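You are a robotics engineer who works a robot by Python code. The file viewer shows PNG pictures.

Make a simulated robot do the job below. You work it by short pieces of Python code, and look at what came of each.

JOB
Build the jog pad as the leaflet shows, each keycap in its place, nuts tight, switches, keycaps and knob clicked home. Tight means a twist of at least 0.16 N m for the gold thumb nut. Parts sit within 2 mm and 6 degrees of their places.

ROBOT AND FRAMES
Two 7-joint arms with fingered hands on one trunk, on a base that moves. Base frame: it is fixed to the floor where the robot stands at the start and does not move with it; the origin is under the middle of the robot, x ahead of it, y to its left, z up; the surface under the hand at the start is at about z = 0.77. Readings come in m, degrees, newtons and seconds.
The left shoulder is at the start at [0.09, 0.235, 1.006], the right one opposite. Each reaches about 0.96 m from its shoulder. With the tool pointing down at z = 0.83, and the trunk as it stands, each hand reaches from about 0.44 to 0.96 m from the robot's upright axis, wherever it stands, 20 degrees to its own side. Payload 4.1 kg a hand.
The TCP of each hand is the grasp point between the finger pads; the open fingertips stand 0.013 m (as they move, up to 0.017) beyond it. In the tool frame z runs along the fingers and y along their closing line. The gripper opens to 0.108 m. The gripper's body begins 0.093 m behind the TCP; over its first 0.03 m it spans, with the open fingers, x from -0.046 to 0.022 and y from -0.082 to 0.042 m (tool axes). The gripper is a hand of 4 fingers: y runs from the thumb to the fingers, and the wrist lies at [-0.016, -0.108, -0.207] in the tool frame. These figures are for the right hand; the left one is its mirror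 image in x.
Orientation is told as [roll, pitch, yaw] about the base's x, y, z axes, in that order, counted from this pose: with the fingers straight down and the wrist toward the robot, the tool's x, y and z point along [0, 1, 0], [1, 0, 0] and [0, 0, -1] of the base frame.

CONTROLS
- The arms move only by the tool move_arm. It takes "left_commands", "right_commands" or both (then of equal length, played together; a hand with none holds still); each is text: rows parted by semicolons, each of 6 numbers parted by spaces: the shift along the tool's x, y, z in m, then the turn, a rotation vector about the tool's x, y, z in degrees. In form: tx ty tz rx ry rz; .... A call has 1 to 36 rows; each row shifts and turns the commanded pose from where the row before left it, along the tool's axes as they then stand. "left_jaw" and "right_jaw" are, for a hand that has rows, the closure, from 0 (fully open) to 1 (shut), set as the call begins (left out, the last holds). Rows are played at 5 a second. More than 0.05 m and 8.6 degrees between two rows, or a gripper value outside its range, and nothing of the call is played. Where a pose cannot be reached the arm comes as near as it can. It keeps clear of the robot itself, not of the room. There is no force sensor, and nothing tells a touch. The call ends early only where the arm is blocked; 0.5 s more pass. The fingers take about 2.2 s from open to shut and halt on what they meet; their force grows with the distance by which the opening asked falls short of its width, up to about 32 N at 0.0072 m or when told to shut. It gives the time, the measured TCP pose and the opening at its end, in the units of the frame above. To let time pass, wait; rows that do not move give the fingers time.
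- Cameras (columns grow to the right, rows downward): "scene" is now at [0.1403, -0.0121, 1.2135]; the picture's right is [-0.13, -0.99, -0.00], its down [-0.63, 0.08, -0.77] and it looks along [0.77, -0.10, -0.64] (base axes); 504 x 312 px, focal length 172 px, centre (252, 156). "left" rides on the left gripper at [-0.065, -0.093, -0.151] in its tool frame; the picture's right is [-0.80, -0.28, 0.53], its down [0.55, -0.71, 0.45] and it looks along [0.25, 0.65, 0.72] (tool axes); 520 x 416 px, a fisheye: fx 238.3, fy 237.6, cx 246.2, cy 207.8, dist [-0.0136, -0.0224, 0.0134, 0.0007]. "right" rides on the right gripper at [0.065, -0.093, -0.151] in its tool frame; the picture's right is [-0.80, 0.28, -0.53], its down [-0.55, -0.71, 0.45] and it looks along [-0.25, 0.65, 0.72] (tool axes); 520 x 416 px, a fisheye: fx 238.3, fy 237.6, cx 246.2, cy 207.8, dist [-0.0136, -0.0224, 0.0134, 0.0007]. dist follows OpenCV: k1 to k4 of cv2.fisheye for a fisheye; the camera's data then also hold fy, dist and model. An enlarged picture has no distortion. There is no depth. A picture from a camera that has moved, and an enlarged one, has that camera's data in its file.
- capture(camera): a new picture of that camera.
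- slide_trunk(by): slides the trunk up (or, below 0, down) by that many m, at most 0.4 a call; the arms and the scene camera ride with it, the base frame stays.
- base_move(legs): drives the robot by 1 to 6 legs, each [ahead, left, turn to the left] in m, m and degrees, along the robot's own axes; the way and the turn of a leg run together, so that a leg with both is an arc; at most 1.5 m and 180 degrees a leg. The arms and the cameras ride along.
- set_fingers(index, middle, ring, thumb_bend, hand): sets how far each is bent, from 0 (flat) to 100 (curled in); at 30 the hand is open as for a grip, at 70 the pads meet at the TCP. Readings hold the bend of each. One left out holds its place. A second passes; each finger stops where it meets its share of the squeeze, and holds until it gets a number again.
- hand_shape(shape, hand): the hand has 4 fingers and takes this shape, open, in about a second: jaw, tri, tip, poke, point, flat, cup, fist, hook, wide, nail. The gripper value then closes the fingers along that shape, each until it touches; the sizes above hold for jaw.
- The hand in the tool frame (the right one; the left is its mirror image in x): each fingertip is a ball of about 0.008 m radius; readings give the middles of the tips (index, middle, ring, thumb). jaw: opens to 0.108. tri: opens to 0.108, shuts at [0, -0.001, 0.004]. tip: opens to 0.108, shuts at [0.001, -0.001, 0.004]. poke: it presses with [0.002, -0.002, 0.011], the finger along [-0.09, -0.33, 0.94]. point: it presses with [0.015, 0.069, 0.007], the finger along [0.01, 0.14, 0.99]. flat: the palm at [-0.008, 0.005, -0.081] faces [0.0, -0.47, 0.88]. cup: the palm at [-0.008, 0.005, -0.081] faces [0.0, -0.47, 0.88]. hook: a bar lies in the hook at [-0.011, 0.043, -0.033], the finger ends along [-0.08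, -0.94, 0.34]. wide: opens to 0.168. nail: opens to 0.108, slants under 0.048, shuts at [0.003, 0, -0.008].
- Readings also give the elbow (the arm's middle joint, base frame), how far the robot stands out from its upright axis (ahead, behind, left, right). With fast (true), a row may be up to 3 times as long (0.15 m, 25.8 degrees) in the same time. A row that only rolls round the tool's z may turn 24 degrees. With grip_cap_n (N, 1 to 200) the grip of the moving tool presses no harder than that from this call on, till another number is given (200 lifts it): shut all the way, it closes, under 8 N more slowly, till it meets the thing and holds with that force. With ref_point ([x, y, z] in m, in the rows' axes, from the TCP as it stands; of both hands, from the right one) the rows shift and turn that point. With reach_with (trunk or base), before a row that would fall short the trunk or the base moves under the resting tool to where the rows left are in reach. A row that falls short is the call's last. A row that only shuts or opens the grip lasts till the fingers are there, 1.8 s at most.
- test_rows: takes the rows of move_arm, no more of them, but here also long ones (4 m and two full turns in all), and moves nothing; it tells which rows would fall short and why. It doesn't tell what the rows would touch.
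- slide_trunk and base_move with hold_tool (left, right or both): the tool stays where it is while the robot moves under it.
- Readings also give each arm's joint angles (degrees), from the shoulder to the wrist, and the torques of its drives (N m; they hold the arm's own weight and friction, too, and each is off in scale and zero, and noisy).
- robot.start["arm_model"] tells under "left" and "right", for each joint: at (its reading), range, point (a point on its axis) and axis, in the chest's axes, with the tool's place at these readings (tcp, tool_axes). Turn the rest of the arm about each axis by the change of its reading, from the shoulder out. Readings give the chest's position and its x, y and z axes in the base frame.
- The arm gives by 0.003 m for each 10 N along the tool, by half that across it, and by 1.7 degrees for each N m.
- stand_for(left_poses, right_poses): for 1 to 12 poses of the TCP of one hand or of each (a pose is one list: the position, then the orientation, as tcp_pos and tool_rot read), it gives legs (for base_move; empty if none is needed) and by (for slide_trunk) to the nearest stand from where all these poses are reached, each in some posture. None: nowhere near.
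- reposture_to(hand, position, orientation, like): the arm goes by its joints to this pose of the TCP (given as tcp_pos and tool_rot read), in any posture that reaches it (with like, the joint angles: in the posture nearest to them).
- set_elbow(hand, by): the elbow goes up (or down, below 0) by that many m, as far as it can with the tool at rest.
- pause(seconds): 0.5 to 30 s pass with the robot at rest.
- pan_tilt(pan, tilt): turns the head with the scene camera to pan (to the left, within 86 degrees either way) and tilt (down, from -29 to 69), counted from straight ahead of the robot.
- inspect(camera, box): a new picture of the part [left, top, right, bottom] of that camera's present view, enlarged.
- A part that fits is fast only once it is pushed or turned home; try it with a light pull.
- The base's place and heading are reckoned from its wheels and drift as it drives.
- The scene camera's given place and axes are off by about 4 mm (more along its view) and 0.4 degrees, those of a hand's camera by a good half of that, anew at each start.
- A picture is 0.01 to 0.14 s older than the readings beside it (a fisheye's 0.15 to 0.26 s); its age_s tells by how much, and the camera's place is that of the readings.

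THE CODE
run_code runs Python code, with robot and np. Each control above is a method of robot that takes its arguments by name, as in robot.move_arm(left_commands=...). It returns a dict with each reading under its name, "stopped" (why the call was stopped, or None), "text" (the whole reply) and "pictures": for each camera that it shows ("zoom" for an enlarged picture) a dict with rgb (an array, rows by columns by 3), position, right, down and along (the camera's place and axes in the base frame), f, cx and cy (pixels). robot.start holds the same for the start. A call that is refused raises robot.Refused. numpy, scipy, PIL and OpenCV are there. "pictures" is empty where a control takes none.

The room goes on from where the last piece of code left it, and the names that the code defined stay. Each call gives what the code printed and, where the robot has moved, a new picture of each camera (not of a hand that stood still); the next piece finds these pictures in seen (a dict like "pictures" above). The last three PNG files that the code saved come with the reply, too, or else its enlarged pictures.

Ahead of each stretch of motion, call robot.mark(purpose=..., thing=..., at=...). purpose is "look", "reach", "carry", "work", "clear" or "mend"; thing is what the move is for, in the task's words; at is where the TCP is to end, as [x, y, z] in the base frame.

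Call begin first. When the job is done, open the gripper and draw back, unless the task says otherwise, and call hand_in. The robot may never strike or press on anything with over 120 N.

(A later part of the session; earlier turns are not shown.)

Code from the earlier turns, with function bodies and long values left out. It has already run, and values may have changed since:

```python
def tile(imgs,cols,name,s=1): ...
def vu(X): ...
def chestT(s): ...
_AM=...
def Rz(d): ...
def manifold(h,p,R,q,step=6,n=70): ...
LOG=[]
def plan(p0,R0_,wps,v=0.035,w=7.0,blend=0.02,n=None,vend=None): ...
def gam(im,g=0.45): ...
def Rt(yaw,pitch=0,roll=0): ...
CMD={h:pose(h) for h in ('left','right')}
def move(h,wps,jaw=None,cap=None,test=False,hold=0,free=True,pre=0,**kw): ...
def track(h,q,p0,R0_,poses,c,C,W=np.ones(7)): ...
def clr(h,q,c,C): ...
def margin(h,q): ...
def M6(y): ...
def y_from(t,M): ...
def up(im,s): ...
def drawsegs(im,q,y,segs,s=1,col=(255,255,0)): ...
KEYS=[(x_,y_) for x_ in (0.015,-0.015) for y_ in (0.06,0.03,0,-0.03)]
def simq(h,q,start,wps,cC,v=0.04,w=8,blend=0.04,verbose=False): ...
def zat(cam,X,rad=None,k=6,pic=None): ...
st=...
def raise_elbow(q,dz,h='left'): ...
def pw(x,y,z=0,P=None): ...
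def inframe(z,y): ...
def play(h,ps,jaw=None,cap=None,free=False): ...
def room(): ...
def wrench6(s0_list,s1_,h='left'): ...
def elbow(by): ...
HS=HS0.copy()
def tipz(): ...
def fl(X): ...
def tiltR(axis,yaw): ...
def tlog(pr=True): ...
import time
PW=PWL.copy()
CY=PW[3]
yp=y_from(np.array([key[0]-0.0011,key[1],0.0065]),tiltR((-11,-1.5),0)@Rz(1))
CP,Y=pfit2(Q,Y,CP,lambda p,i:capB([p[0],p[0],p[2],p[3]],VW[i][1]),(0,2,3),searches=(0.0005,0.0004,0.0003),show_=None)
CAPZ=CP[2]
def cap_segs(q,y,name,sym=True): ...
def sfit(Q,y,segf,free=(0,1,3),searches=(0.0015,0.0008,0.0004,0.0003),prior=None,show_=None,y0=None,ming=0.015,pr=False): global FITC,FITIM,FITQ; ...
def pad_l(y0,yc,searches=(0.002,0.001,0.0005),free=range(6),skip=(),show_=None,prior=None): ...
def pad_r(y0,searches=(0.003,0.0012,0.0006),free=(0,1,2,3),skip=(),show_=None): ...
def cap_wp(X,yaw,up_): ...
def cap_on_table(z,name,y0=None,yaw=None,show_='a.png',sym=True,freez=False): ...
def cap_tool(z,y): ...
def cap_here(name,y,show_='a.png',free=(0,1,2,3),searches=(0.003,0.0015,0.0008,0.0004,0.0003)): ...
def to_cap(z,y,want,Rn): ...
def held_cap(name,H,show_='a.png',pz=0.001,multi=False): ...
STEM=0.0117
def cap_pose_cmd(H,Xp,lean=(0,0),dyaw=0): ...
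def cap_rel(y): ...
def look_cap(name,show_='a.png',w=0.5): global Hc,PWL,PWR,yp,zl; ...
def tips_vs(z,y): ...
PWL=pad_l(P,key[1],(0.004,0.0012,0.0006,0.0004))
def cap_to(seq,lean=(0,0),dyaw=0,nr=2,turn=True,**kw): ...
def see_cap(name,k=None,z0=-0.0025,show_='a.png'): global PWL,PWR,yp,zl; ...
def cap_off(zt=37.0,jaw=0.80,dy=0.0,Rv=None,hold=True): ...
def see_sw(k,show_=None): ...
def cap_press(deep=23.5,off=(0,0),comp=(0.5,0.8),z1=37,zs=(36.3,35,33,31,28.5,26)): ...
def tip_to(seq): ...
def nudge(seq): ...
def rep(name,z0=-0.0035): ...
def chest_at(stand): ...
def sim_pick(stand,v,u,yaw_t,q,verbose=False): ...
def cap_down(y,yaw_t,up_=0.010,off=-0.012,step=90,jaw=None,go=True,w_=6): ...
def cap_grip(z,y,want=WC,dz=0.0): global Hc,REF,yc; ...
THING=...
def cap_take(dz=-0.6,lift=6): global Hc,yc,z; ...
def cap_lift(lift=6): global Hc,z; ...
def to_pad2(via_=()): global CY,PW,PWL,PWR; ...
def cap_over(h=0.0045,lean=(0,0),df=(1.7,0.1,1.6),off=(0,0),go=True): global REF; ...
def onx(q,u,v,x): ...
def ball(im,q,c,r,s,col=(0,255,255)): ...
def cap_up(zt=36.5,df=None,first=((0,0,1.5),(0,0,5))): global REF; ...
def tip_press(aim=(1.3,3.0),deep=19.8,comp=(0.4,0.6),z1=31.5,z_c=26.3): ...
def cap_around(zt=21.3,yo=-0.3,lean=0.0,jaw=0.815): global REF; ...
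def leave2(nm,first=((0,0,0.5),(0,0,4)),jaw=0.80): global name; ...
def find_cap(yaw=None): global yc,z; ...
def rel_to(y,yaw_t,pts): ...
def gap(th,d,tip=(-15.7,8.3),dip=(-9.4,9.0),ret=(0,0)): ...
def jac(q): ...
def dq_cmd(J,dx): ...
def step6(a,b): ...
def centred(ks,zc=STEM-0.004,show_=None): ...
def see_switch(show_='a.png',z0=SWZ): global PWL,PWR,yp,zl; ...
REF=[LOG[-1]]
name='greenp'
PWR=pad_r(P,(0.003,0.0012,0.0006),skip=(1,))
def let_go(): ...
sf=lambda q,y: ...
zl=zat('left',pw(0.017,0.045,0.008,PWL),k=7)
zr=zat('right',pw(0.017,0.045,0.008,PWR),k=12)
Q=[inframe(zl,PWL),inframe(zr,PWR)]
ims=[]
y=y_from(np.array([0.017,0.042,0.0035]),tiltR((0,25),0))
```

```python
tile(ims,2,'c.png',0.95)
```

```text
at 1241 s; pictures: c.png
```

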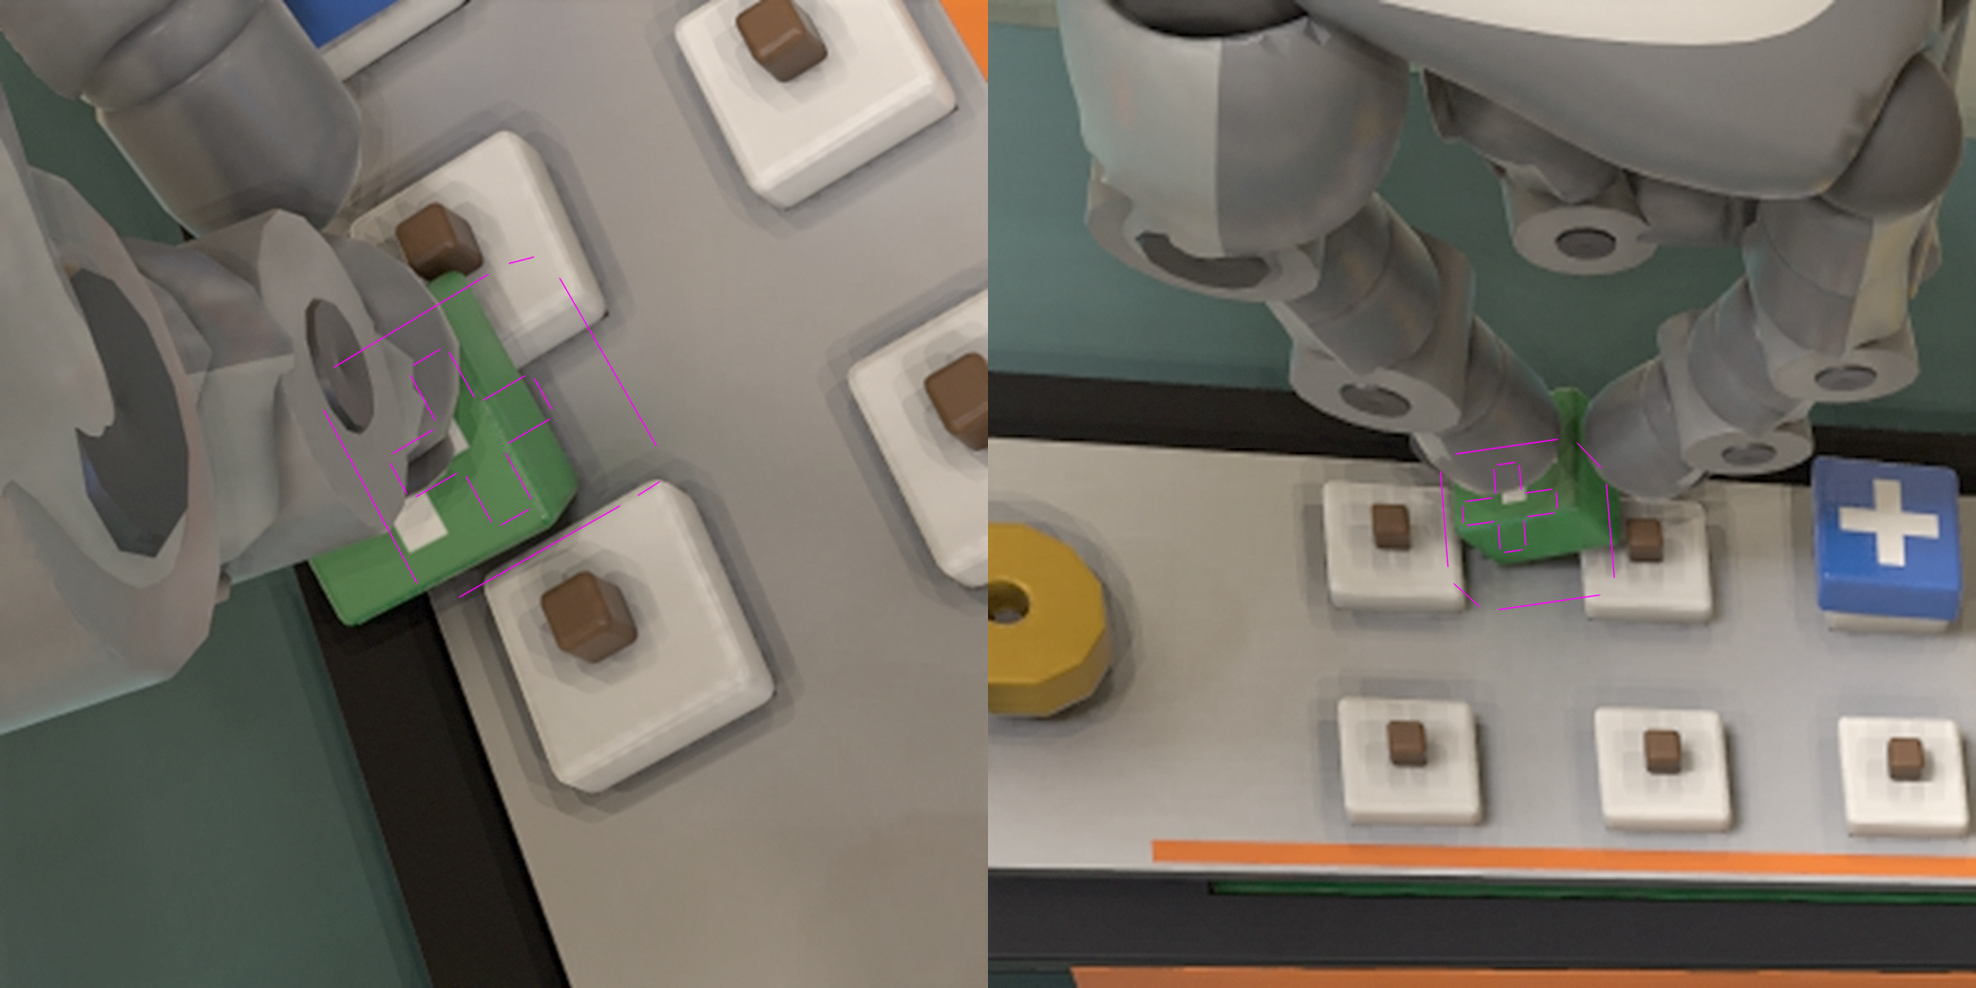

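```python
res=[]
for x_ in (0.022,0.0235,0.025):
  for y_ in (0.039,0.0405):
    for t_ in (24,32):
        y=y_from(np.array([x_,y_,0.0045]),tiltR((0,t_),0))
        y=sfit(Q,y,sf,free=(0,1,2),searches=(0.002,0.001));y=sfit(Q,y,sf,free=range(6),prior=[.003,.003,.003,10,10,10],searches=(0.001,0.0006,0.0004))
        res.append((FITQ[1],y,FITQ))
res.sort(key=lambda a:-a[0])
for r_ in res[:5]: print(r_[2],np.round(r_[1][:3]*1000,2),np.round(r_[1][3:],1),np.round(np.degrees(np.arcsin(M6(r_[1])[:2,2])),1))
y=sfit(Q,res[0][1],sf,free=range(6),prior=[.003,.003,.003,10,10,10],searches=(0.0004,),show_='a.png');yfall=y.copy();print(CP,CAPZ)
```

```text
(99, 94, 0.032) [23.08 39.8   4.82] [ -3.    0.4 -32.3] [ 2.  32.2]
(99, 93, 0.031) [23.08 39.8   4.82] [ -3.    0.4 -32.3] [ 2.  32.2]
(99, 93, 0.032) [23.08 39.8   4.82] [ -3.    0.4 -32.3] [ 2.  32.2]
(99, 93, 0.031) [23.08 39.8   4.82] [ -3.    0.4 -32.3] [ 2.  32.2]
(99, 93, 0.03) [23.08 39.8   4.83] [ -3.    0.4 -32.3] [ 2.  32.2]
[0.0089 0.0089 0.0099 0.0009] 0.009886437997237896
at 1241 s; pictures: a.png
```

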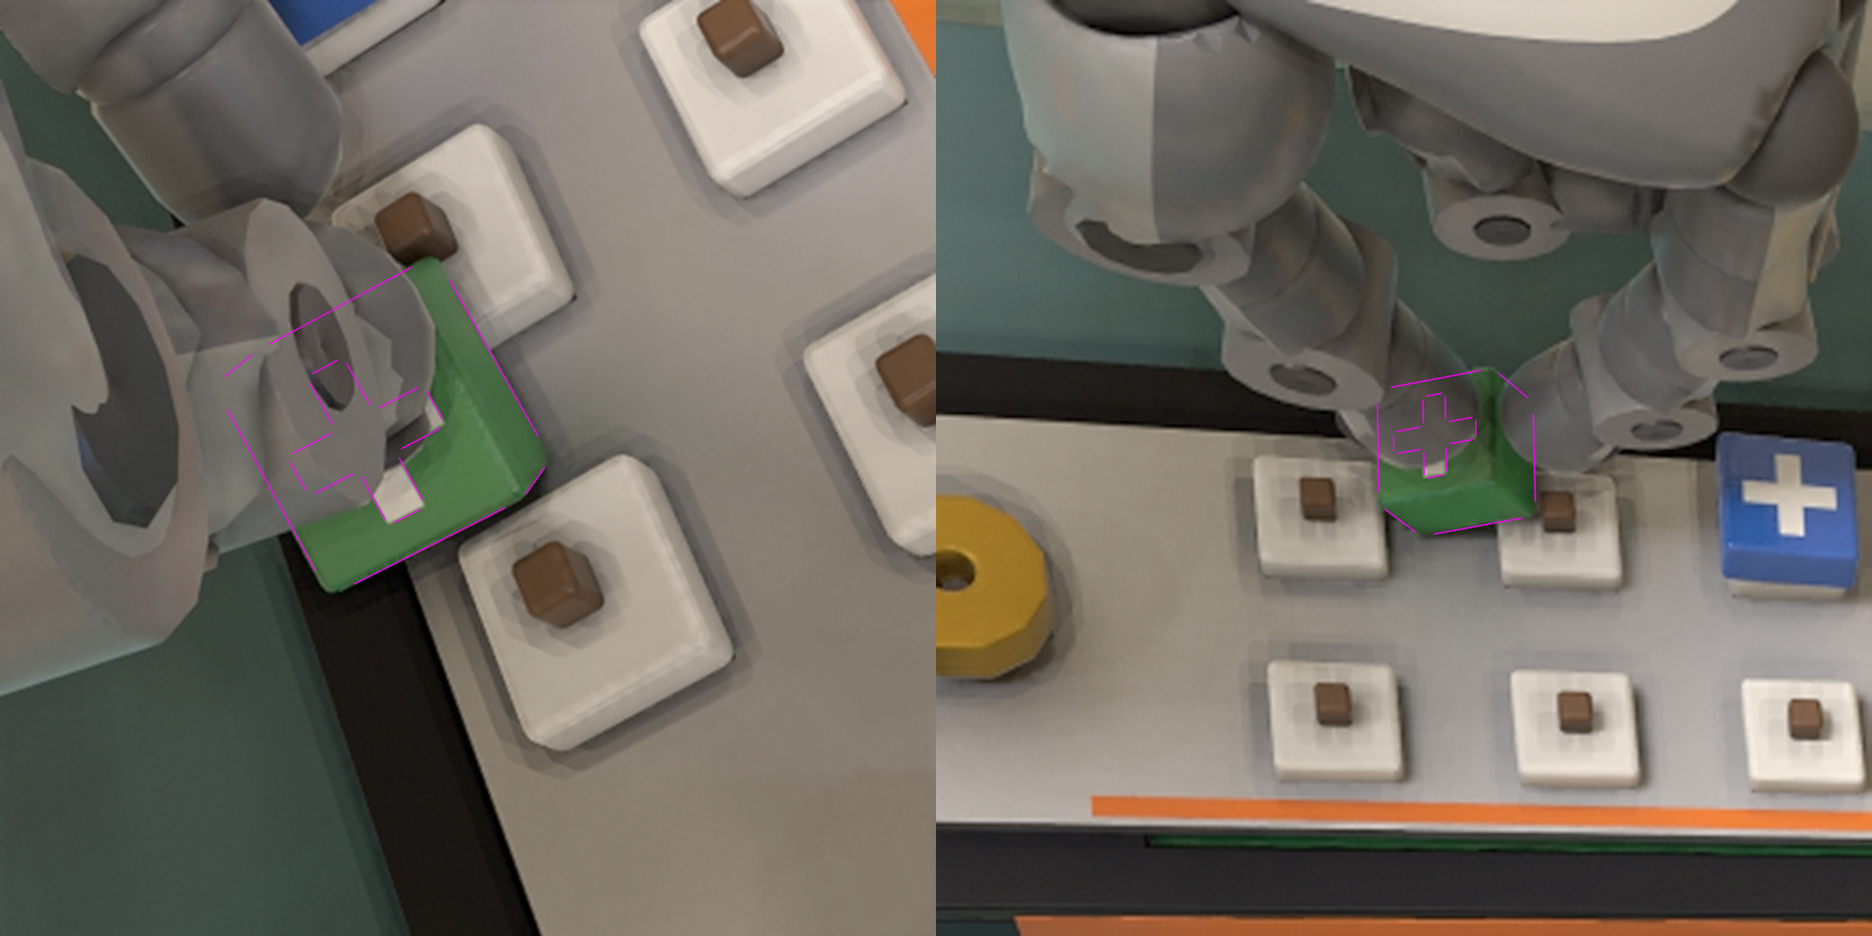

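```python
print(np.round(HS,3));print(_AM['left'][5]);print(vu(pw(0.023,0.045,0.012)),vu(pw(0,0,0)))
```

```text
[[ 0.     0.    -0.     0.012]
 [ 0.     0.045 -0.035  0.014]
 [-0.02   0.045 -0.055  0.014]
 [-0.035  0.04  -0.06   0.014]
 [ 0.    -0.035 -0.04   0.016]
 [-0.013  0.015 -0.085  0.035]
 [-0.013 -0.02  -0.11   0.036]
 [-0.016 -0.055 -0.14   0.036]
 [-0.016 -0.08  -0.17   0.037]
 [ 0.068 -0.098 -0.158  0.024]]
[[ -66.  170.]
 [ -23.  147.]
 [-147.  147.]
 [   2.  144.]
 [-164.  164.]
 [-115.  115.]
 [-172.  172.]]
[ 0.4208 -0.5599  0.8   ] [ 0.3998 -0.6059  0.788 ]
at 1241 s; pictures: none, as the robot has not moved
```

```python
c_,C_=chestT(st);c_=c_+np.array([0.0025,0.0007,-0.0036]);q0=np.array(st['left_joint angles'])
def Rg_(yaw,ly,lx=0): return tiltR((lx,ly),CY)@Rt(CY+yaw)
X=pw(0.0233,0.044,0.0155)
for lx in (0,12):
  for yaw in (-20,-10,0):
    for ly in (0,16,32):
        R=Rg_(yaw,ly,lx);o=track('left',q0,None,None,plan(*CMD['left'],[(X,R)],v=0.03,w=6),c_,C_);q1,e=o[-1]
        F=manifold('left',C_.T@(X-c_),C_.T@R,q1,8,25);sc=[(min(clr('left',f,c_,C_))[0],margin('left',f),np.round(f).astype(int),clr('left',f,c_,C_)) for f in F]
        b=max(sc,key=lambda a:min(a[0],a[1]/400));print(lx,yaw,ly,'e%.3f'%e,np.round(q1).astype(int),[c[0] for c in clr('left',q1,c_,C_)],'| best',b[2],b[3],round(b[1]))
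```

```text
0 -20 0 e0.000 [ 31  33 -35  97   9 -92  73] [0.016, 0.036, 0.023] | best [ 49  53 -68 102  28 -82 101] ((0.023, 'leaf'), (0.036, 'leaf'), (0.023, 'back')) 33
0 -20 16 e0.000 [ 21  30 -26 102   2 -78  75] [-0.002, 0.043, 0.024] | best [ 28  45 -44 104   9 -75  94] ((0.026, 'g1'), (0.044, 'leaf'), (0.024, 'back')) 40
0 -20 32 e0.000 [ 12  23 -16 104  -4 -62  73] [-0.024, 0.057, 0.024] | best [ 38  61 -72 105  -2 -57 133] ((0.024, 'g1'), (0.059, 'g1'), (0.024, 'back')) 39
0 -10 0 e0.000 [ 32  30 -34  94   6 -98  80] [0.011, 0.029, 0.025] | best [  82   53 -116  103   46  -67  134] ((0.024, 'leaf'), (0.032, 'leaf'), (0.025, 'back')) 31
0 -10 16 e0.000 [ 23  28 -26 101  -1 -85  82] [-0.008, 0.035, 0.025] | best [ 34  49 -53 104  14 -80 109] ((0.025, 'leaf'), (0.037, 'leaf'), (0.025, 'back')) 35
0 -10 32 e0.000 [ 14  21 -17 103  -7 -70  81] [-0.027, 0.047, 0.026] | best [ 52  63 -90 107   5 -61 150] ((0.028, 'g1'), (0.053, 'leaf'), (0.026, 'back')) 22
0 0 0 e0.000 [  34   27  -33   91    4 -103   87] [0.006, 0.026, 0.027] | best [  81   51 -113  101   52  -73  139] ((0.016, 'leaf'), (0.028, 'leaf'), (0.027, 'back')) 33
0 0 16 e0.000 [ 25  25 -25  98  -2 -91  89] [-0.013, 0.029, 0.027] | best [ 64  59 -95 106  30 -74 144] ((0.028, 'leaf'), (0.034, 'leaf'), (0.027, 'back')) 28
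0 0 32 e0.000 [ 16  20 -17 102  -8 -77  90] [-0.035, 0.039, 0.028] | best [ 59  62 -96 108  13 -65 159] ((0.029, 'g1'), (0.047, 'leaf'), (0.028, 'back')) 13
12 -20 0 e0.000 [ 34  37 -33  96  26 -91  74] [0.037, 0.084, 0.012] | best [ 30  26 -20  93  15 -95  62] ((0.026, 'g1'), (0.083, 'leaf'), (0.012, 'back')) 20
12 -20 16 e0.000 [ 24  35 -25 102  19 -79  76] [0.033, 0.077, 0.014] | best [ 23  31 -21 101  16 -80  71] ((0.02, 'table'), (0.077, 'leaf'), (0.014, 'back')) 35
12 -20 32 e0.000 [ 15  29 -17 104  11 -65  74] [-0.004, 0.079, 0.016] | best [ 16  37 -25 104  13 -62  85] ((0.021, 'table'), (0.079, 'leaf'), (0.016, 'back')) 40
12 -10 0 e0.000 [ 35  34 -33  93  23 -97  81] [0.031, 0.077, 0.014] | best [  33   27  -25   91   15 -100   73] ((0.02, 'leaf'), (0.076, 'leaf'), (0.014, 'back')) 15
12 -10 16 e0.000 [ 25  33 -25 100  17 -86  84] [0.031, 0.07, 0.016] | best [ 25  29 -21 100  14 -87  79] ((0.02, 'table'), (0.07, 'leaf'), (0.016, 'back')) 28
12 -10 32 e0.000 [ 17  28 -17 104   9 -72  83] [-0.004, 0.069, 0.018] | best [ 18  36 -26 104  12 -70  93] ((0.021, 'table'), (0.069, 'leaf'), (0.018, 'back')) 40
12 0 0 e0.000 [  37   31  -32   90   20 -104   88] [0.02, 0.073, 0.017] | best [  37   31  -32   90   20 -104   88] ((0.02, 'leaf'), (0.073, 'leaf'), (0.017, 'back')) 11
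12 0 16 e0.000 [ 28  31 -25  98  15 -93  91] [0.028, 0.067, 0.019] | best [ 28  31 -25  98  15 -93  91] ((0.028, 'g1'), (0.067, 'leaf'), (0.019, 'back')) 22
12 0 32 e0.000 [ 19  27 -18 103   8 -80  91] [-0.001, 0.063, 0.021] | best [ 21  35 -26 104  13 -78 101] ((0.022, 'g1'), (0.062, 'leaf'), (0.021, 'back')) 37
at 1241 s; pictures: none, as the robot has not moved
```

```python
Mf=M6(yfall);G=yfall[:3]+Mf@[0,0.0007,0.0087];print('grip centre',G*1000)
def grip_pose(ly,lx=0,yaw=-3,up_=0):
    R=Rg_(yaw,ly,lx);return pw(*G)-R@[-0.0005,-0.0005,0.0033]+[0,0,up_],R
def place_pose(ly,lx=0,yaw=0,up_=0):
    R=Rg_(yaw,ly-32,lx);return pw(*KEYS[1],STEM+0.0087-0.002)-R@[-0.0005,-0.0005,0.0033]+[0,0,up_],R
for dz in (0.0,0.04,0.08,0.12):
    qe=raise_elbow(q0,dz) if dz else q0
    print('dz',dz,np.round(qe),clr('left',qe,c_,C_))
    for ly,lx in ((16,0),(22,0),(16,4),(22,4)):
        a=grip_pose(ly,lx);w=[(a[0]+[0,0,0.024],a[1]),a];print(ly,lx,end='')
        q1,e=simq('left',qe,CMD['left'],w,(c_,C_),v=0.03,w=6,blend=0.01);b=place_pose(ly,lx);print('    ',end='')
        q2,e=simq('left',q1,e,[(a[0]+[0,0,0.018],a[1]),(b[0]+[0,0,0.01],b[1]),b],(c_,C_),v=0.03,w=6,blend=0.01)
```

```text
grip centre [23.4094 45.0234 11.8071]
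dz 0.0 [ 34.  52. -38. 100.  58. -57.   6.] ((0.064, 'chart'), (0.041, 'back'), (0.04, 'back'))
16 0  n 18 worst (-0.01, 'g1', 0, 17) margin 23 maxstep 7 end [ 24  27 -27 100  -1 -89  88] 
      n 9 worst (-0.045, 'leaf', 0, 8) margin 2 maxstep 5 end [  42   22  -37   77    3 -112   79] 
22 0  n 18 worst (-0.016, 'g1', 0, 17) margin 28 maxstep 7 end [ 21  26 -23 101  -3 -84  89] 
      n 9 worst (-0.032, 'leaf', 0, 8) margin 5 maxstep 5 end [  39   21  -33   81    0 -110   80] 
16 4  n 18 worst (0.004, 'g1', 0, 17) margin 23 maxstep 7 end [ 25  29 -26 100   5 -90  89] 
      n 9 worst (-0.042, 'leaf', 0, 8) margin 2 maxstep 5 end [  44   23  -37   77   10 -112   80] 
22 4  n 18 worst (-0.003, 'g1', 0, 17) margin 28 maxstep 7 end [ 21  28 -23 101   2 -85  89] 
      n 9 worst (-0.029, 'leaf', 0, 7) margin 4 maxstep 5 end [  40   23  -34   81    7 -110   81] 
dz 0.04 [ 40.  59. -49. 100.  61. -49.  11.] ((0.057, 'chart'), (0.039, 'back'), (0.04, 'back'))
16 0  n 18 worst (0.005, 'leaf', 0, 15) margin 24 maxstep 8 end [ 27  35 -35 101   5 -89  98] 
      n 9 worst (-0.032, 'leaf', 0, 8) margin 2 maxstep 5 end [  45   27  -46   79   14 -112   87] 
22 0  n 18 worst (0.001, 'g1', 0, 17) margin 29 maxstep 8 end [ 23  34 -32 103   2 -84  99] 
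      n 9 worst (-0.017, 'leaf', 0, 7) margin 4 maxstep 5 end [  42   28  -42   84   11 -110   88] 
16 4  n 18 worst (0.01, 'leaf', 0, 15) margin 25 maxstep 7 end [ 28  37 -36 101  11 -88  99] 
      n 9 worst (-0.029, 'leaf', 0, 8) margin 3 maxstep 5 end [  47   29  -47   79   20 -112   88] 
22 4  n 18 worst (0.014, 'leaf', 0, 15) margin 29 maxstep 7 end [ 24  36 -32 103   8 -83  99] 
      n 9 worst (-0.015, 'leaf', 0, 8) margin 5 maxstep 5 end [  43   29  -43   84   17 -109   89] 
dz 0.08 [ 46.  63. -60. 100.  62. -42.  16.] ((0.054, 'chart'), (0.037, 'back'), (0.04, 'back'))
16 0  n 18 worst (0.007, 'leaf', 0, 15) margin 26 maxstep 8 end [ 30  41 -43 102  10 -88 105] 
      n 9 worst (-0.025, 'leaf', 0, 8) margin 3 maxstep 5 end [  48   31  -53   81   22 -111   93] 
22 0  n 18 worst (0.011, 'leaf', 0, 15) margin 30 maxstep 8 end [ 26  40 -40 104   6 -83 106] 
      n 9 worst (-0.009, 'leaf', 0, 8) margin 5 maxstep 5 end [  45   32  -49   86   18 -109   94] 
16 4  n 18 worst (0.012, 'leaf', 0, 15) margin 27 maxstep 8 end [ 31  43 -43 102  16 -86 106] 
      n 9 worst (-0.022, 'leaf', 0, 8) margin 4 maxstep 5 end [  50   33  -54   81   28 -110   93] 
22 4  n 18 worst (0.015, 'back', 2, 8) margin 31 maxstep 8 end [ 27  42 -40 104  12 -82 107] 
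      n 9 worst (-0.007, 'leaf', 0, 8) margin 6 maxstep 5 end [  46   34  -50   85   25 -108   95] 
dz 0.12 [ 55.  66. -75. 101.  62. -33.  22.] ((0.055, 'chart'), (0.036, 'back'), (0.04, 'back'))
16 0  n 18 worst (0.01, 'leaf', 0, 15) margin 28 maxstep 9 end [ 36  48 -54 104  16 -85 115] 
      n 9 worst (-0.01, 'leaf', 0, 8) margin 6 maxstep 4 end [  53   36  -62   83   32 -108  100] 
22 0  n 18 worst (0.015, 'leaf', 0, 15) margin 33 maxstep 9 end [ 31  47 -50 105  11 -81 116] 
      n 9 worst (-0.004, 'leaf', 0, 6) margin 8 maxstep 5 end [  49   37  -58   88   28 -106  101] 
16 4  n 18 worst (0.016, 'back', 2, 8) margin 31 maxstep 8 end [ 37  50 -54 104  22 -83 115] 
      n 9 worst (0.0, 'leaf', 0, 8) margin 8 maxstep 4 end [  55   37  -63   83   38 -106  100] 
22 4  n 18 worst (0.015, 'back', 2, 8) margin 35 maxstep 8 end [ 32  50 -51 105  17 -79 117] 
      n 9 worst (0.002, 'leaf', 0, 5) margin 10 maxstep 5 end [  51   39  -59   87   34 -104  102]
at 1241 s; pictures: none, as the robot has not moved
```

```python
for dz in (0.06,0.10,0.14):
    qe=raise_elbow(q0,dz) if dz else q0
    print('dz',dz,np.round(qe),clr('left',qe,c_,C_))
    for ly,lx,yw in ((30,0,-8),(30,5,-3),(30,5,-8),(30,9,-3)):
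        a=grip_pose(ly,lx,yw);w=[(a[0]+[0,0,0.024],a[1]),a];print(ly,lx,yw,end='')
        q1,e=simq('left',qe,CMD['left'],w,(c_,C_),v=0.03,w=6,blend=0.01);print('         ',clr('left',q1,c_,C_));b=place_pose(ly+4,lx,yw+2);print('    ',end='')
        q2,e=simq('left',q1,e,[(a[0]+[0,0,0.018],a[1]),(b[0]+[0,0,0.01],b[1]),b],(c_,C_),v=0.03,w=6,blend=0.01)
```

```text
dz 0.06 [ 42.  60. -54. 100.  61. -46.  13.] ((0.056, 'chart'), (0.038, 'back'), (0.04, 'back'))
30 0 -8  n 18 worst (-0.006, 'g1', 0, 17) margin 37 maxstep 7 end [ 18  35 -30 104  -1 -73  98] 
          ((-0.006, 'g1'), (0.045, 'leaf'), (0.026, 'back'))
      n 8 worst (-0.003, 'g1', 0, 0) margin 15 maxstep 6 end [  35   31  -38   94    8 -100   88] 
30 5 -3  n 18 worst (0.009, 'g1', 0, 17) margin 37 maxstep 7 end [ 20  37 -31 104   6 -76 103] 
          ((0.009, 'g1'), (0.05, 'leaf'), (0.024, 'back'))
      n 8 worst (0.004, 'leaf', 0, 5) margin 12 maxstep 5 end [  37   33  -39   93   16 -102   94] 
30 5 -8  n 18 worst (0.01, 'g1', 0, 17) margin 37 maxstep 7 end [ 19  37 -30 105   5 -72  99] 
          ((0.01, 'g1'), (0.054, 'leaf'), (0.022, 'back'))
      n 8 worst (0.006, 'leaf', 0, 5) margin 15 maxstep 6 end [ 36  34 -39  94  17 -99  90] 
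30 9 -3  n 18 worst (0.012, 'back', 2, 8) margin 37 maxstep 7 end [ 21  39 -31 104  12 -75 103] 
          ((0.023, 'g1'), (0.058, 'leaf'), (0.021, 'back'))
      n 8 worst (0.011, 'leaf', 0, 5) margin 13 maxstep 5 end [  39   35  -40   92   23 -101   95] 
dz 0.1 [ 49.  64. -66. 101.  62. -38.  18.] ((0.054, 'chart'), (0.037, 'back'), (0.04, 'back'))
30 0 -8  n 18 worst (0.005, 'g1', 0, 17) margin 36 maxstep 8 end [ 21  42 -38 105   1 -72 108] 
          ((0.005, 'g1'), (0.046, 'leaf'), (0.026, 'back'))
      n 8 worst (-0.001, 'leaf', 0, 6) margin 16 maxstep 6 end [ 38  37 -46  96  15 -98  96] 
30 5 -3  n 18 worst (0.014, 'back', 2, 8) margin 36 maxstep 8 end [ 24  44 -40 105   9 -74 112] 
          ((0.02, 'g1'), (0.051, 'leaf'), (0.024, 'back'))
      n 8 worst (0.004, 'leaf', 0, 6) margin 15 maxstep 5 end [ 41  39 -47  94  24 -99 101] 
30 5 -8  n 18 worst (0.014, 'back', 2, 8) margin 36 maxstep 8 end [ 23  45 -39 105   8 -70 108] 
          ((0.019, 'g1'), (0.055, 'leaf'), (0.022, 'back'))
      n 8 worst (0.006, 'leaf', 0, 6) margin 18 maxstep 5 end [ 40  40 -47  96  24 -96  97] 
30 9 -3  n 18 worst (0.012, 'back', 2, 8) margin 36 maxstep 8 end [ 25  46 -40 105  15 -73 113] 
          ((0.032, 'g1'), (0.058, 'leaf'), (0.021, 'back'))
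      n 8 worst (0.011, 'leaf', 0, 6) margin 17 maxstep 5 end [ 43  41 -49  94  30 -97 102] 
dz 0.14 [ 59.  67. -81. 101.  62. -30.  25.] ((0.055, 'back'), (0.035, 'back'), (0.04, 'back'))
30 0 -8  n 18 worst (0.014, 'g1', 0, 17) margin 36 maxstep 9 end [ 26  49 -48 106   4 -70 117] 
          ((0.014, 'g1'), (0.048, 'leaf'), (0.026, 'back'))
      n 8 worst (-0.0, 'leaf', 0, 6) margin 18 maxstep 5 end [ 43  42 -55  97  22 -96 103] 
30 5 -3  n 18 worst (0.014, 'back', 2, 8) margin 36 maxstep 9 end [ 29  51 -50 106  12 -71 121] 
          ((0.029, 'g1'), (0.052, 'leaf'), (0.024, 'back'))
      n 8 worst (0.005, 'leaf', 0, 6) margin 18 maxstep 5 end [ 46  44 -57  96  31 -96 108] 
30 5 -8  n 18 worst (0.014, 'back', 2, 8) margin 36 maxstep 8 end [ 27  51 -49 106  10 -68 118] 
          ((0.026, 'g1'), (0.057, 'leaf'), (0.022, 'back'))
      n 8 worst (0.008, 'leaf', 0, 6) margin 21 maxstep 5 end [ 45  45 -56  97  30 -93 104] 
30 9 -3  n 18 worst (0.012, 'back', 2, 8) margin 36 maxstep 8 end [ 30  53 -51 106  17 -69 122] 
          ((0.039, 'g1'), (0.06, 'leaf'), (0.021, 'back'))
      n 8 worst (0.012, 'leaf', 0, 6) margin 21 maxstep 5 end [ 48  46 -58  95  37 -93 109]
at 1241 s; pictures: none, as the robot has not moved
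```

```python
qe=raise_elbow(q0,0.13);print(np.round(qe),clr('left',qe,c_,C_))
a=grip_pose(30,3,-4);ax=-a[1][:,2];Mx=Rz(CY)[:,0]
def wp_in(up_=0.011): return [(pw(0.006,0.045,0.047),Rg_(-45,12,0)),(a[0]+ax*0.004+[0,0,0.019],a[1]),(a[0]+[0,0,up_],a[1])]
q1,e=simq('left',qe,CMD['left'],wp_in(),(c_,C_),v=0.03,w=6.5,blend=0.008,verbose=True)
q2,e=simq('left',q1,e,[a],(c_,C_))
w=[(a[0]+[0,0,0.02],a[1]),(pw(0.006,0.04,0.047),Rg_(-45,18,0)),(pw(0.015,0.036,0.04),Rg_(-90,14,0)),(pw(0.015,0.034,0.024),None)]
q3,e=simq('left',q2,e,w,(c_,C_),v=0.03,w=5,blend=0.008,verbose=True)
print(np.round(Rz(CY).T@(a[0]-PW[:3])*1000,1))
```

```text
[ 56.  66. -77. 101.  62. -32.  23.] ((0.055, 'chart'), (0.036, 'back'), (0.04, 'back'))
    0 [ 0.415 -0.565  0.824] [ 55  66 -76 101  60 -33  27] ((0.055, 'chart'), (0.039, 'back'), (0.039, 'back'))
    2 [ 0.412 -0.564  0.827] [ 49  66 -70 104  45 -37  46] ((0.053, 'chart'), (0.057, 'back'), (0.035, 'back'))
    4 [ 0.409 -0.563  0.83 ] [ 43  64 -64 107  32 -44  63] ((0.055, 'chart'), (0.081, 'back'), (0.033, 'back'))
    6 [ 0.407 -0.562  0.832] [ 38  62 -60 109  23 -52  76] ((0.046, 'leaf'), (0.062, 'leaf'), (0.033, 'back'))
    8 [ 0.407 -0.56   0.833] [ 35  59 -57 110  17 -60  87] ((0.035, 'leaf'), (0.045, 'leaf'), (0.033, 'back'))
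    10 [ 0.41  -0.559  0.831] [ 32  57 -53 110  15 -65  97] ((0.032, 'leaf'), (0.042, 'leaf'), (0.029, 'back'))
    12 [ 0.415 -0.558  0.829] [ 30  54 -50 110  13 -69 106] ((0.03, 'leaf'), (0.041, 'leaf'), (0.027, 'back'))
    14 [ 0.42  -0.557  0.825] [ 28  51 -46 109  11 -74 115] ((0.027, 'leaf'), (0.038, 'leaf'), (0.025, 'back'))
    16 [ 0.422 -0.558  0.813] [ 27  49 -46 107  10 -74 118] ((0.024, 'g1'), (0.044, 'leaf'), (0.025, 'back'))
  n 17 worst (0.024, 'g1', 0, 16) margin 34 maxstep 10 end [ 27  49 -46 107  10 -74 118] 
  n 1 worst (0.02, 'g1', 0, 0) margin 38 maxstep 1 end [ 26  48 -46 106   9 -72 118] 
    0 [ 0.422 -0.558  0.814] [ 27  49 -46 107  10 -74 118] ((0.024, 'g1'), (0.043, 'leaf'), (0.025, 'back'))
    2 [ 0.418 -0.559  0.825] [ 28  51 -47 109  10 -71 113] ((0.028, 'g1'), (0.041, 'leaf'), (0.026, 'back'))
    4 [ 0.415 -0.561  0.828] [ 29  54 -50 109  10 -66 107] ((0.03, 'g1'), (0.043, 'leaf'), (0.028, 'back'))
    6 [ 0.411 -0.563  0.83 ] [ 30  56 -52 110  10 -61 100] ((0.033, 'g1'), (0.045, 'leaf'), (0.03, 'back'))
    8 [ 0.407 -0.565  0.833] [ 32  58 -55 110  11 -56  93] ((0.036, 'g1'), (0.049, 'leaf'), (0.033, 'back'))
    10 [ 0.407 -0.566  0.833] [ 34  61 -58 109  12 -50  86] ((0.044, 'g1'), (0.059, 'leaf'), (0.034, 'back'))
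    12 [ 0.407 -0.567  0.832] [ 35  63 -60 108  15 -41  79] ((0.058, 'chart'), (0.075, 'leaf'), (0.035, 'back'))
    14 [ 0.409 -0.568  0.831] [ 38  66 -64 106  18 -32  71] ((0.057, 'chart'), (0.078, 'back'), (0.036, 'back'))
    16 [ 0.41  -0.568  0.83 ] [ 43  68 -70 104  24 -24  61] ((0.055, 'chart'), (0.059, 'back'), (0.039, 'back'))
    18 [ 0.412 -0.569  0.828] [ 50  69 -80 101  30 -15  52] ((0.054, 'chart'), (0.039, 'back'), (0.044, 'back'))
    20 [ 0.413 -0.571  0.812] [ 51  68 -82  99  31 -12  49] ((0.054, 'chart'), (0.034, 'back'), (0.044, 'back'))
  n 21 worst (0.024, 'g1', 0, 0) margin 34 maxstep 5 end [ 51  68 -82  99  31 -12  49] 
[24.1 47.  14.5]
at 1241 s; pictures: none, as the robot has not moved
```

```python
robot.mark(purpose='mend',thing=THING[name],at=fl(a[0]))
elbow(0.13);c_,C_=chestT(st);c_=c_+np.array([0.0025,0.0007,-0.0036])
q1,e=simq('left',np.array(st['left_joint angles']),CMD['left'],wp_in(),(c_,C_),v=0.03,w=6.5,blend=0.008)
def see_fall(y,show_='a.png',wide=True):
    global PWL,PWR,zl,zr,yp
    P=PWL.copy();P[4:]=0;PWL=pad_l(P,0.04,(0.004,0.0012,0.0006,0.0004),skip=(1,));f1=FITQ;PWR=pad_r(PWR,(0.004,0.002,0.001,0.0005),skip=(1,));f2=FITQ
    zl=zat('left',pw(*y[:3],PWL)+[0,0,0.005],k=8);zr=zat('right',pw(*y[:3],PWR)+[0,0,0.005],k=12);Q=[inframe(zl,PWL),inframe(zr,PWR)];sf=lambda q,y:cap_segs(q,y,name)
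    if wide: y=sfit(Q,y,sf,free=(0,1,2),searches=(0.0015,0.0008))
    y=sfit(Q,y,sf,free=range(6),prior=[.002,.002,.002,8,8,8],searches=(0.0008,0.0005,0.0004),show_=show_);yp=y
    print('  cap',np.round(y[:3]*1000,2),np.round(y[3:],1),FITQ,'pads',f1,f2);tlog();t=tipz();print('  tips',t.tolist(),'in cap',np.round((t-y[:3]*1000)@M6(y),1).tolist(),'F',np.round(wrench6(REF,st)[0][:3],1));return y
REF=[LOG[-1]];time.sleep(0.4);y=see_fall(yfall)
```

```text
t 1242.2 stopped None base [0.2716, -0.2418, -44.7] chest [0.2783, -0.2425, 1.2004]
left [0.9674, -0.5091, 0.8232] vu [ 0.4166 -0.5668  0.8232] [0.4, -0.1, -79.7] w 0.0 q [55.4, 66.0, -76.3, 100.5, 62.3, -32.9, 22.6]
(0.035, 'back')
  n 17 worst (0.023, 'g1', 0, 16) margin 34 maxstep 10 end [ 26  48 -45 107   9 -74 117] 
  cap [23.12 39.8   4.82] [ -3.    0.5 -32.2] (129, 111, 0.036) pads (963, 702, 0.055) (1367, 970, 0.083)
  tool in plate [18.67 37.95 36.64] cmd [18.  39.8 35.9] diff [ 0.67 -1.85  0.74] PWL [-0.86  1.67 -1.36] [10.19 -0.16 -0.14]
  tips [[16.8, 32.3, 31.8], [16.4, 40.7, 33.2]] in cap [[-6.2, -21.0, 18.6], [-7.0, -14.6, 24.3]] F [0. 0. 0.]
at 1242 s; pictures: scene, left, a.png
```

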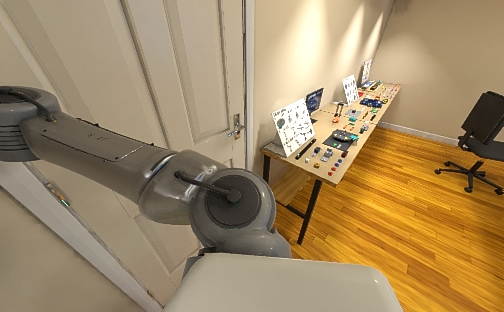

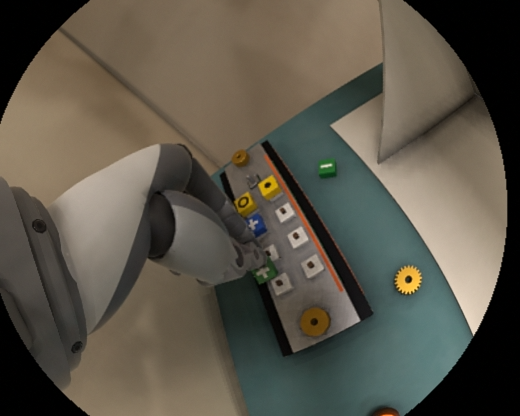

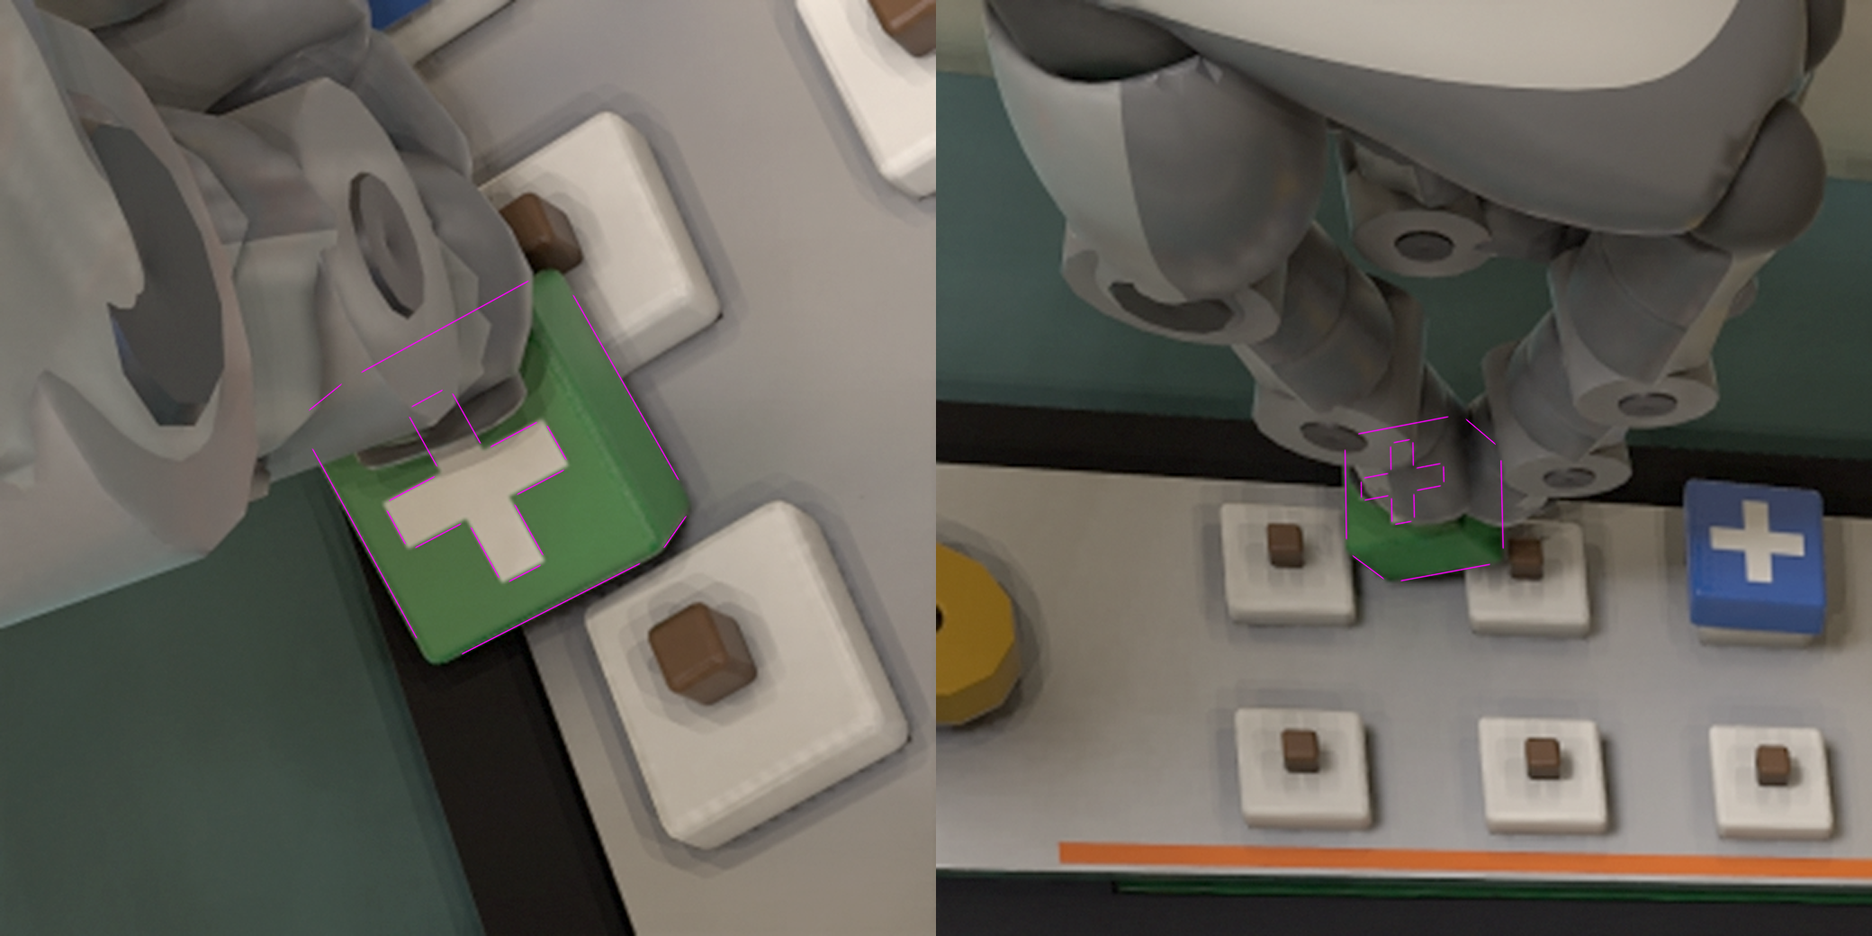

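```python
w=wp_in();dfv=Rz(CY)@np.array([0.6,-1.5,0.8])/1000;w=[(p_-dfv,R_) for p_,R_ in w]
move('left',w,v=0.03,w=6.5,blend=0.008,jaw=0.77,cap=5,free=False);print(room());REF=[LOG[-1]];time.sleep(0.5);y=see_fall(yfall)
```

```text
t 1246.1 stopped None base [0.2716, -0.2418, -44.7] chest [0.2781, -0.2427, 1.197]
left [0.9705, -0.5008, 0.8129] vu [ 0.4208 -0.5589  0.8129] [-28.3, 0.3, 6.4] w 0.0226 q [25.7, 47.7, -44.3, 106.9, 8.6, -74.1, 116.2]
  rows 17 err mm [ 0.  -2.6  0.2] deg [ 0.46 -0.22  0.26] [60.0, 93.0, 95.0, 61.0]
(0.021, 'g1')
  cap [23.   39.84  5.07] [ -3.2   0.4 -32.4] (162, 159, 0.03) pads (1003, 668, 0.081) (1293, 924, 0.089)
  tool in plate [25.1  48.15 26.19] cmd [23.48 48.5  24.66] diff [ 1.62 -0.35  1.54] PWL [-2.43 -1.47 -1.26] [10.09 -0.12 -0.21]
  tips [[44.3, 43.6, 21.9], [3.9, 49.5, 23.3]] in cap [[20.9, -4.9, 17.0], [-19.7, -2.4, 19.9]] F [0. 0. 0.]
at 1246 s; pictures: scene, left, a.png
```

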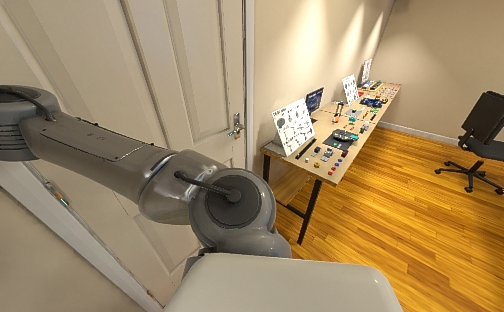

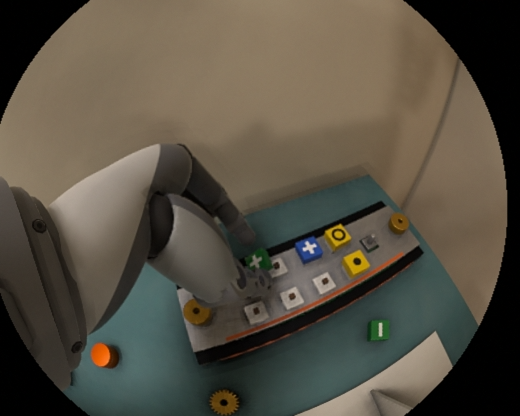

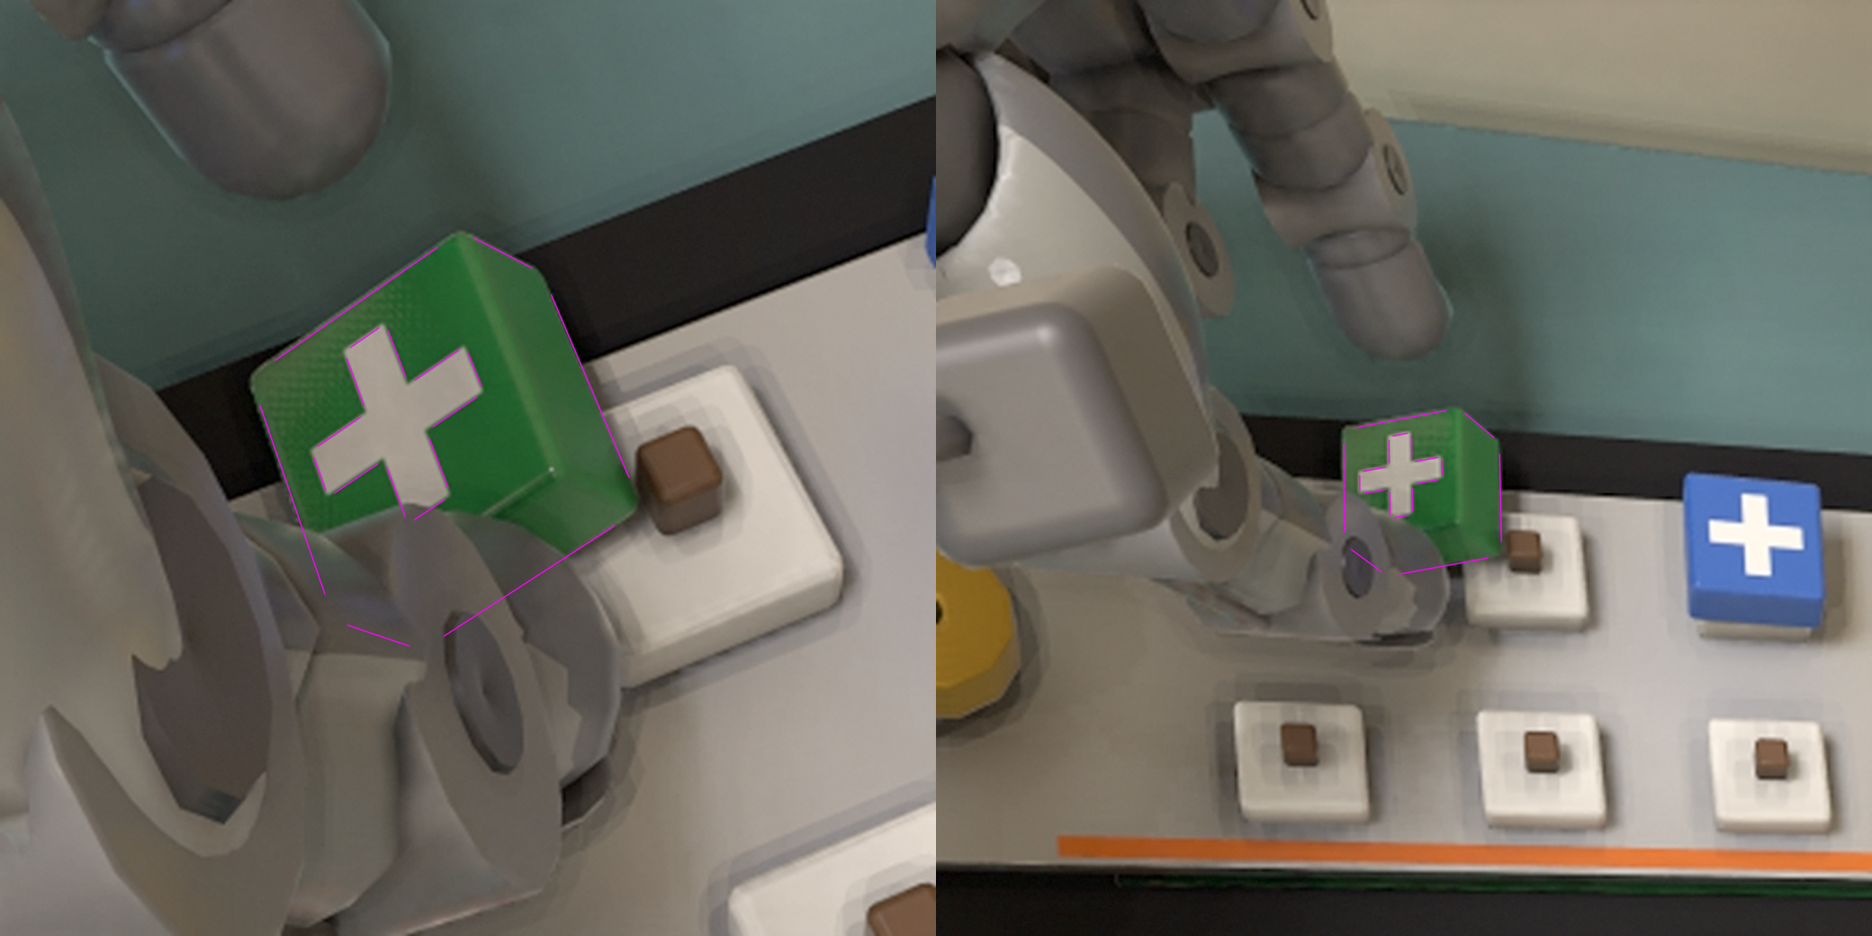

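```python
p0,R0=CMD['left'];d=np.array([-1.7,-1.35,-11.5])
play('left',[(p0+Rz(CY)@(d*[s,s,t])/1000,Rz(3*s)@R0) for s,t in ((0.5,0.2),(0.9,0.55),(1,0.88),(1,1))]);print(room());time.sleep(0.5);y=see_fall(yfall)
```

```text
t 1247.2 stopped None base [0.2716, -0.2418, -44.7] chest [0.278, -0.2427, 1.197]
left [0.9685, -0.5003, 0.8006] vu [ 0.4189 -0.5582  0.8006] [-28.8, 0.4, 9.1] w 0.0226 q [25.1, 45.6, -44.4, 105.4, 6.0, -75.2, 118.5]
  rows 4 err mm [-0.5 -0.4 -0.6] deg [-0.04 -0.18 -0.04] [60.0, 93.0, 95.0, 61.0]
(0.011, 'g1')
  cap [23.04 39.8   5.  ] [ -3.1   0.2 -32.5] (191, 180, 0.035) pads (1040, 687, 0.083) (1290, 914, 0.089)
  tool in plate [22.68 46.75 15.32] cmd [21.78 47.15 13.16] diff [ 0.9  -0.4   2.16] PWL [-2.03 -1.11 -2.95] [10.22  0.01 -0.17]
  tips [[42.1, 43.1, 11.0], [1.5, 47.0, 12.4]] in cap [[18.8, 0.4, 7.4], [-21.9, 1.1, 9.4]] F [-0.4  0.   2. ]
at 1247 s; pictures: scene, left, a.png
```

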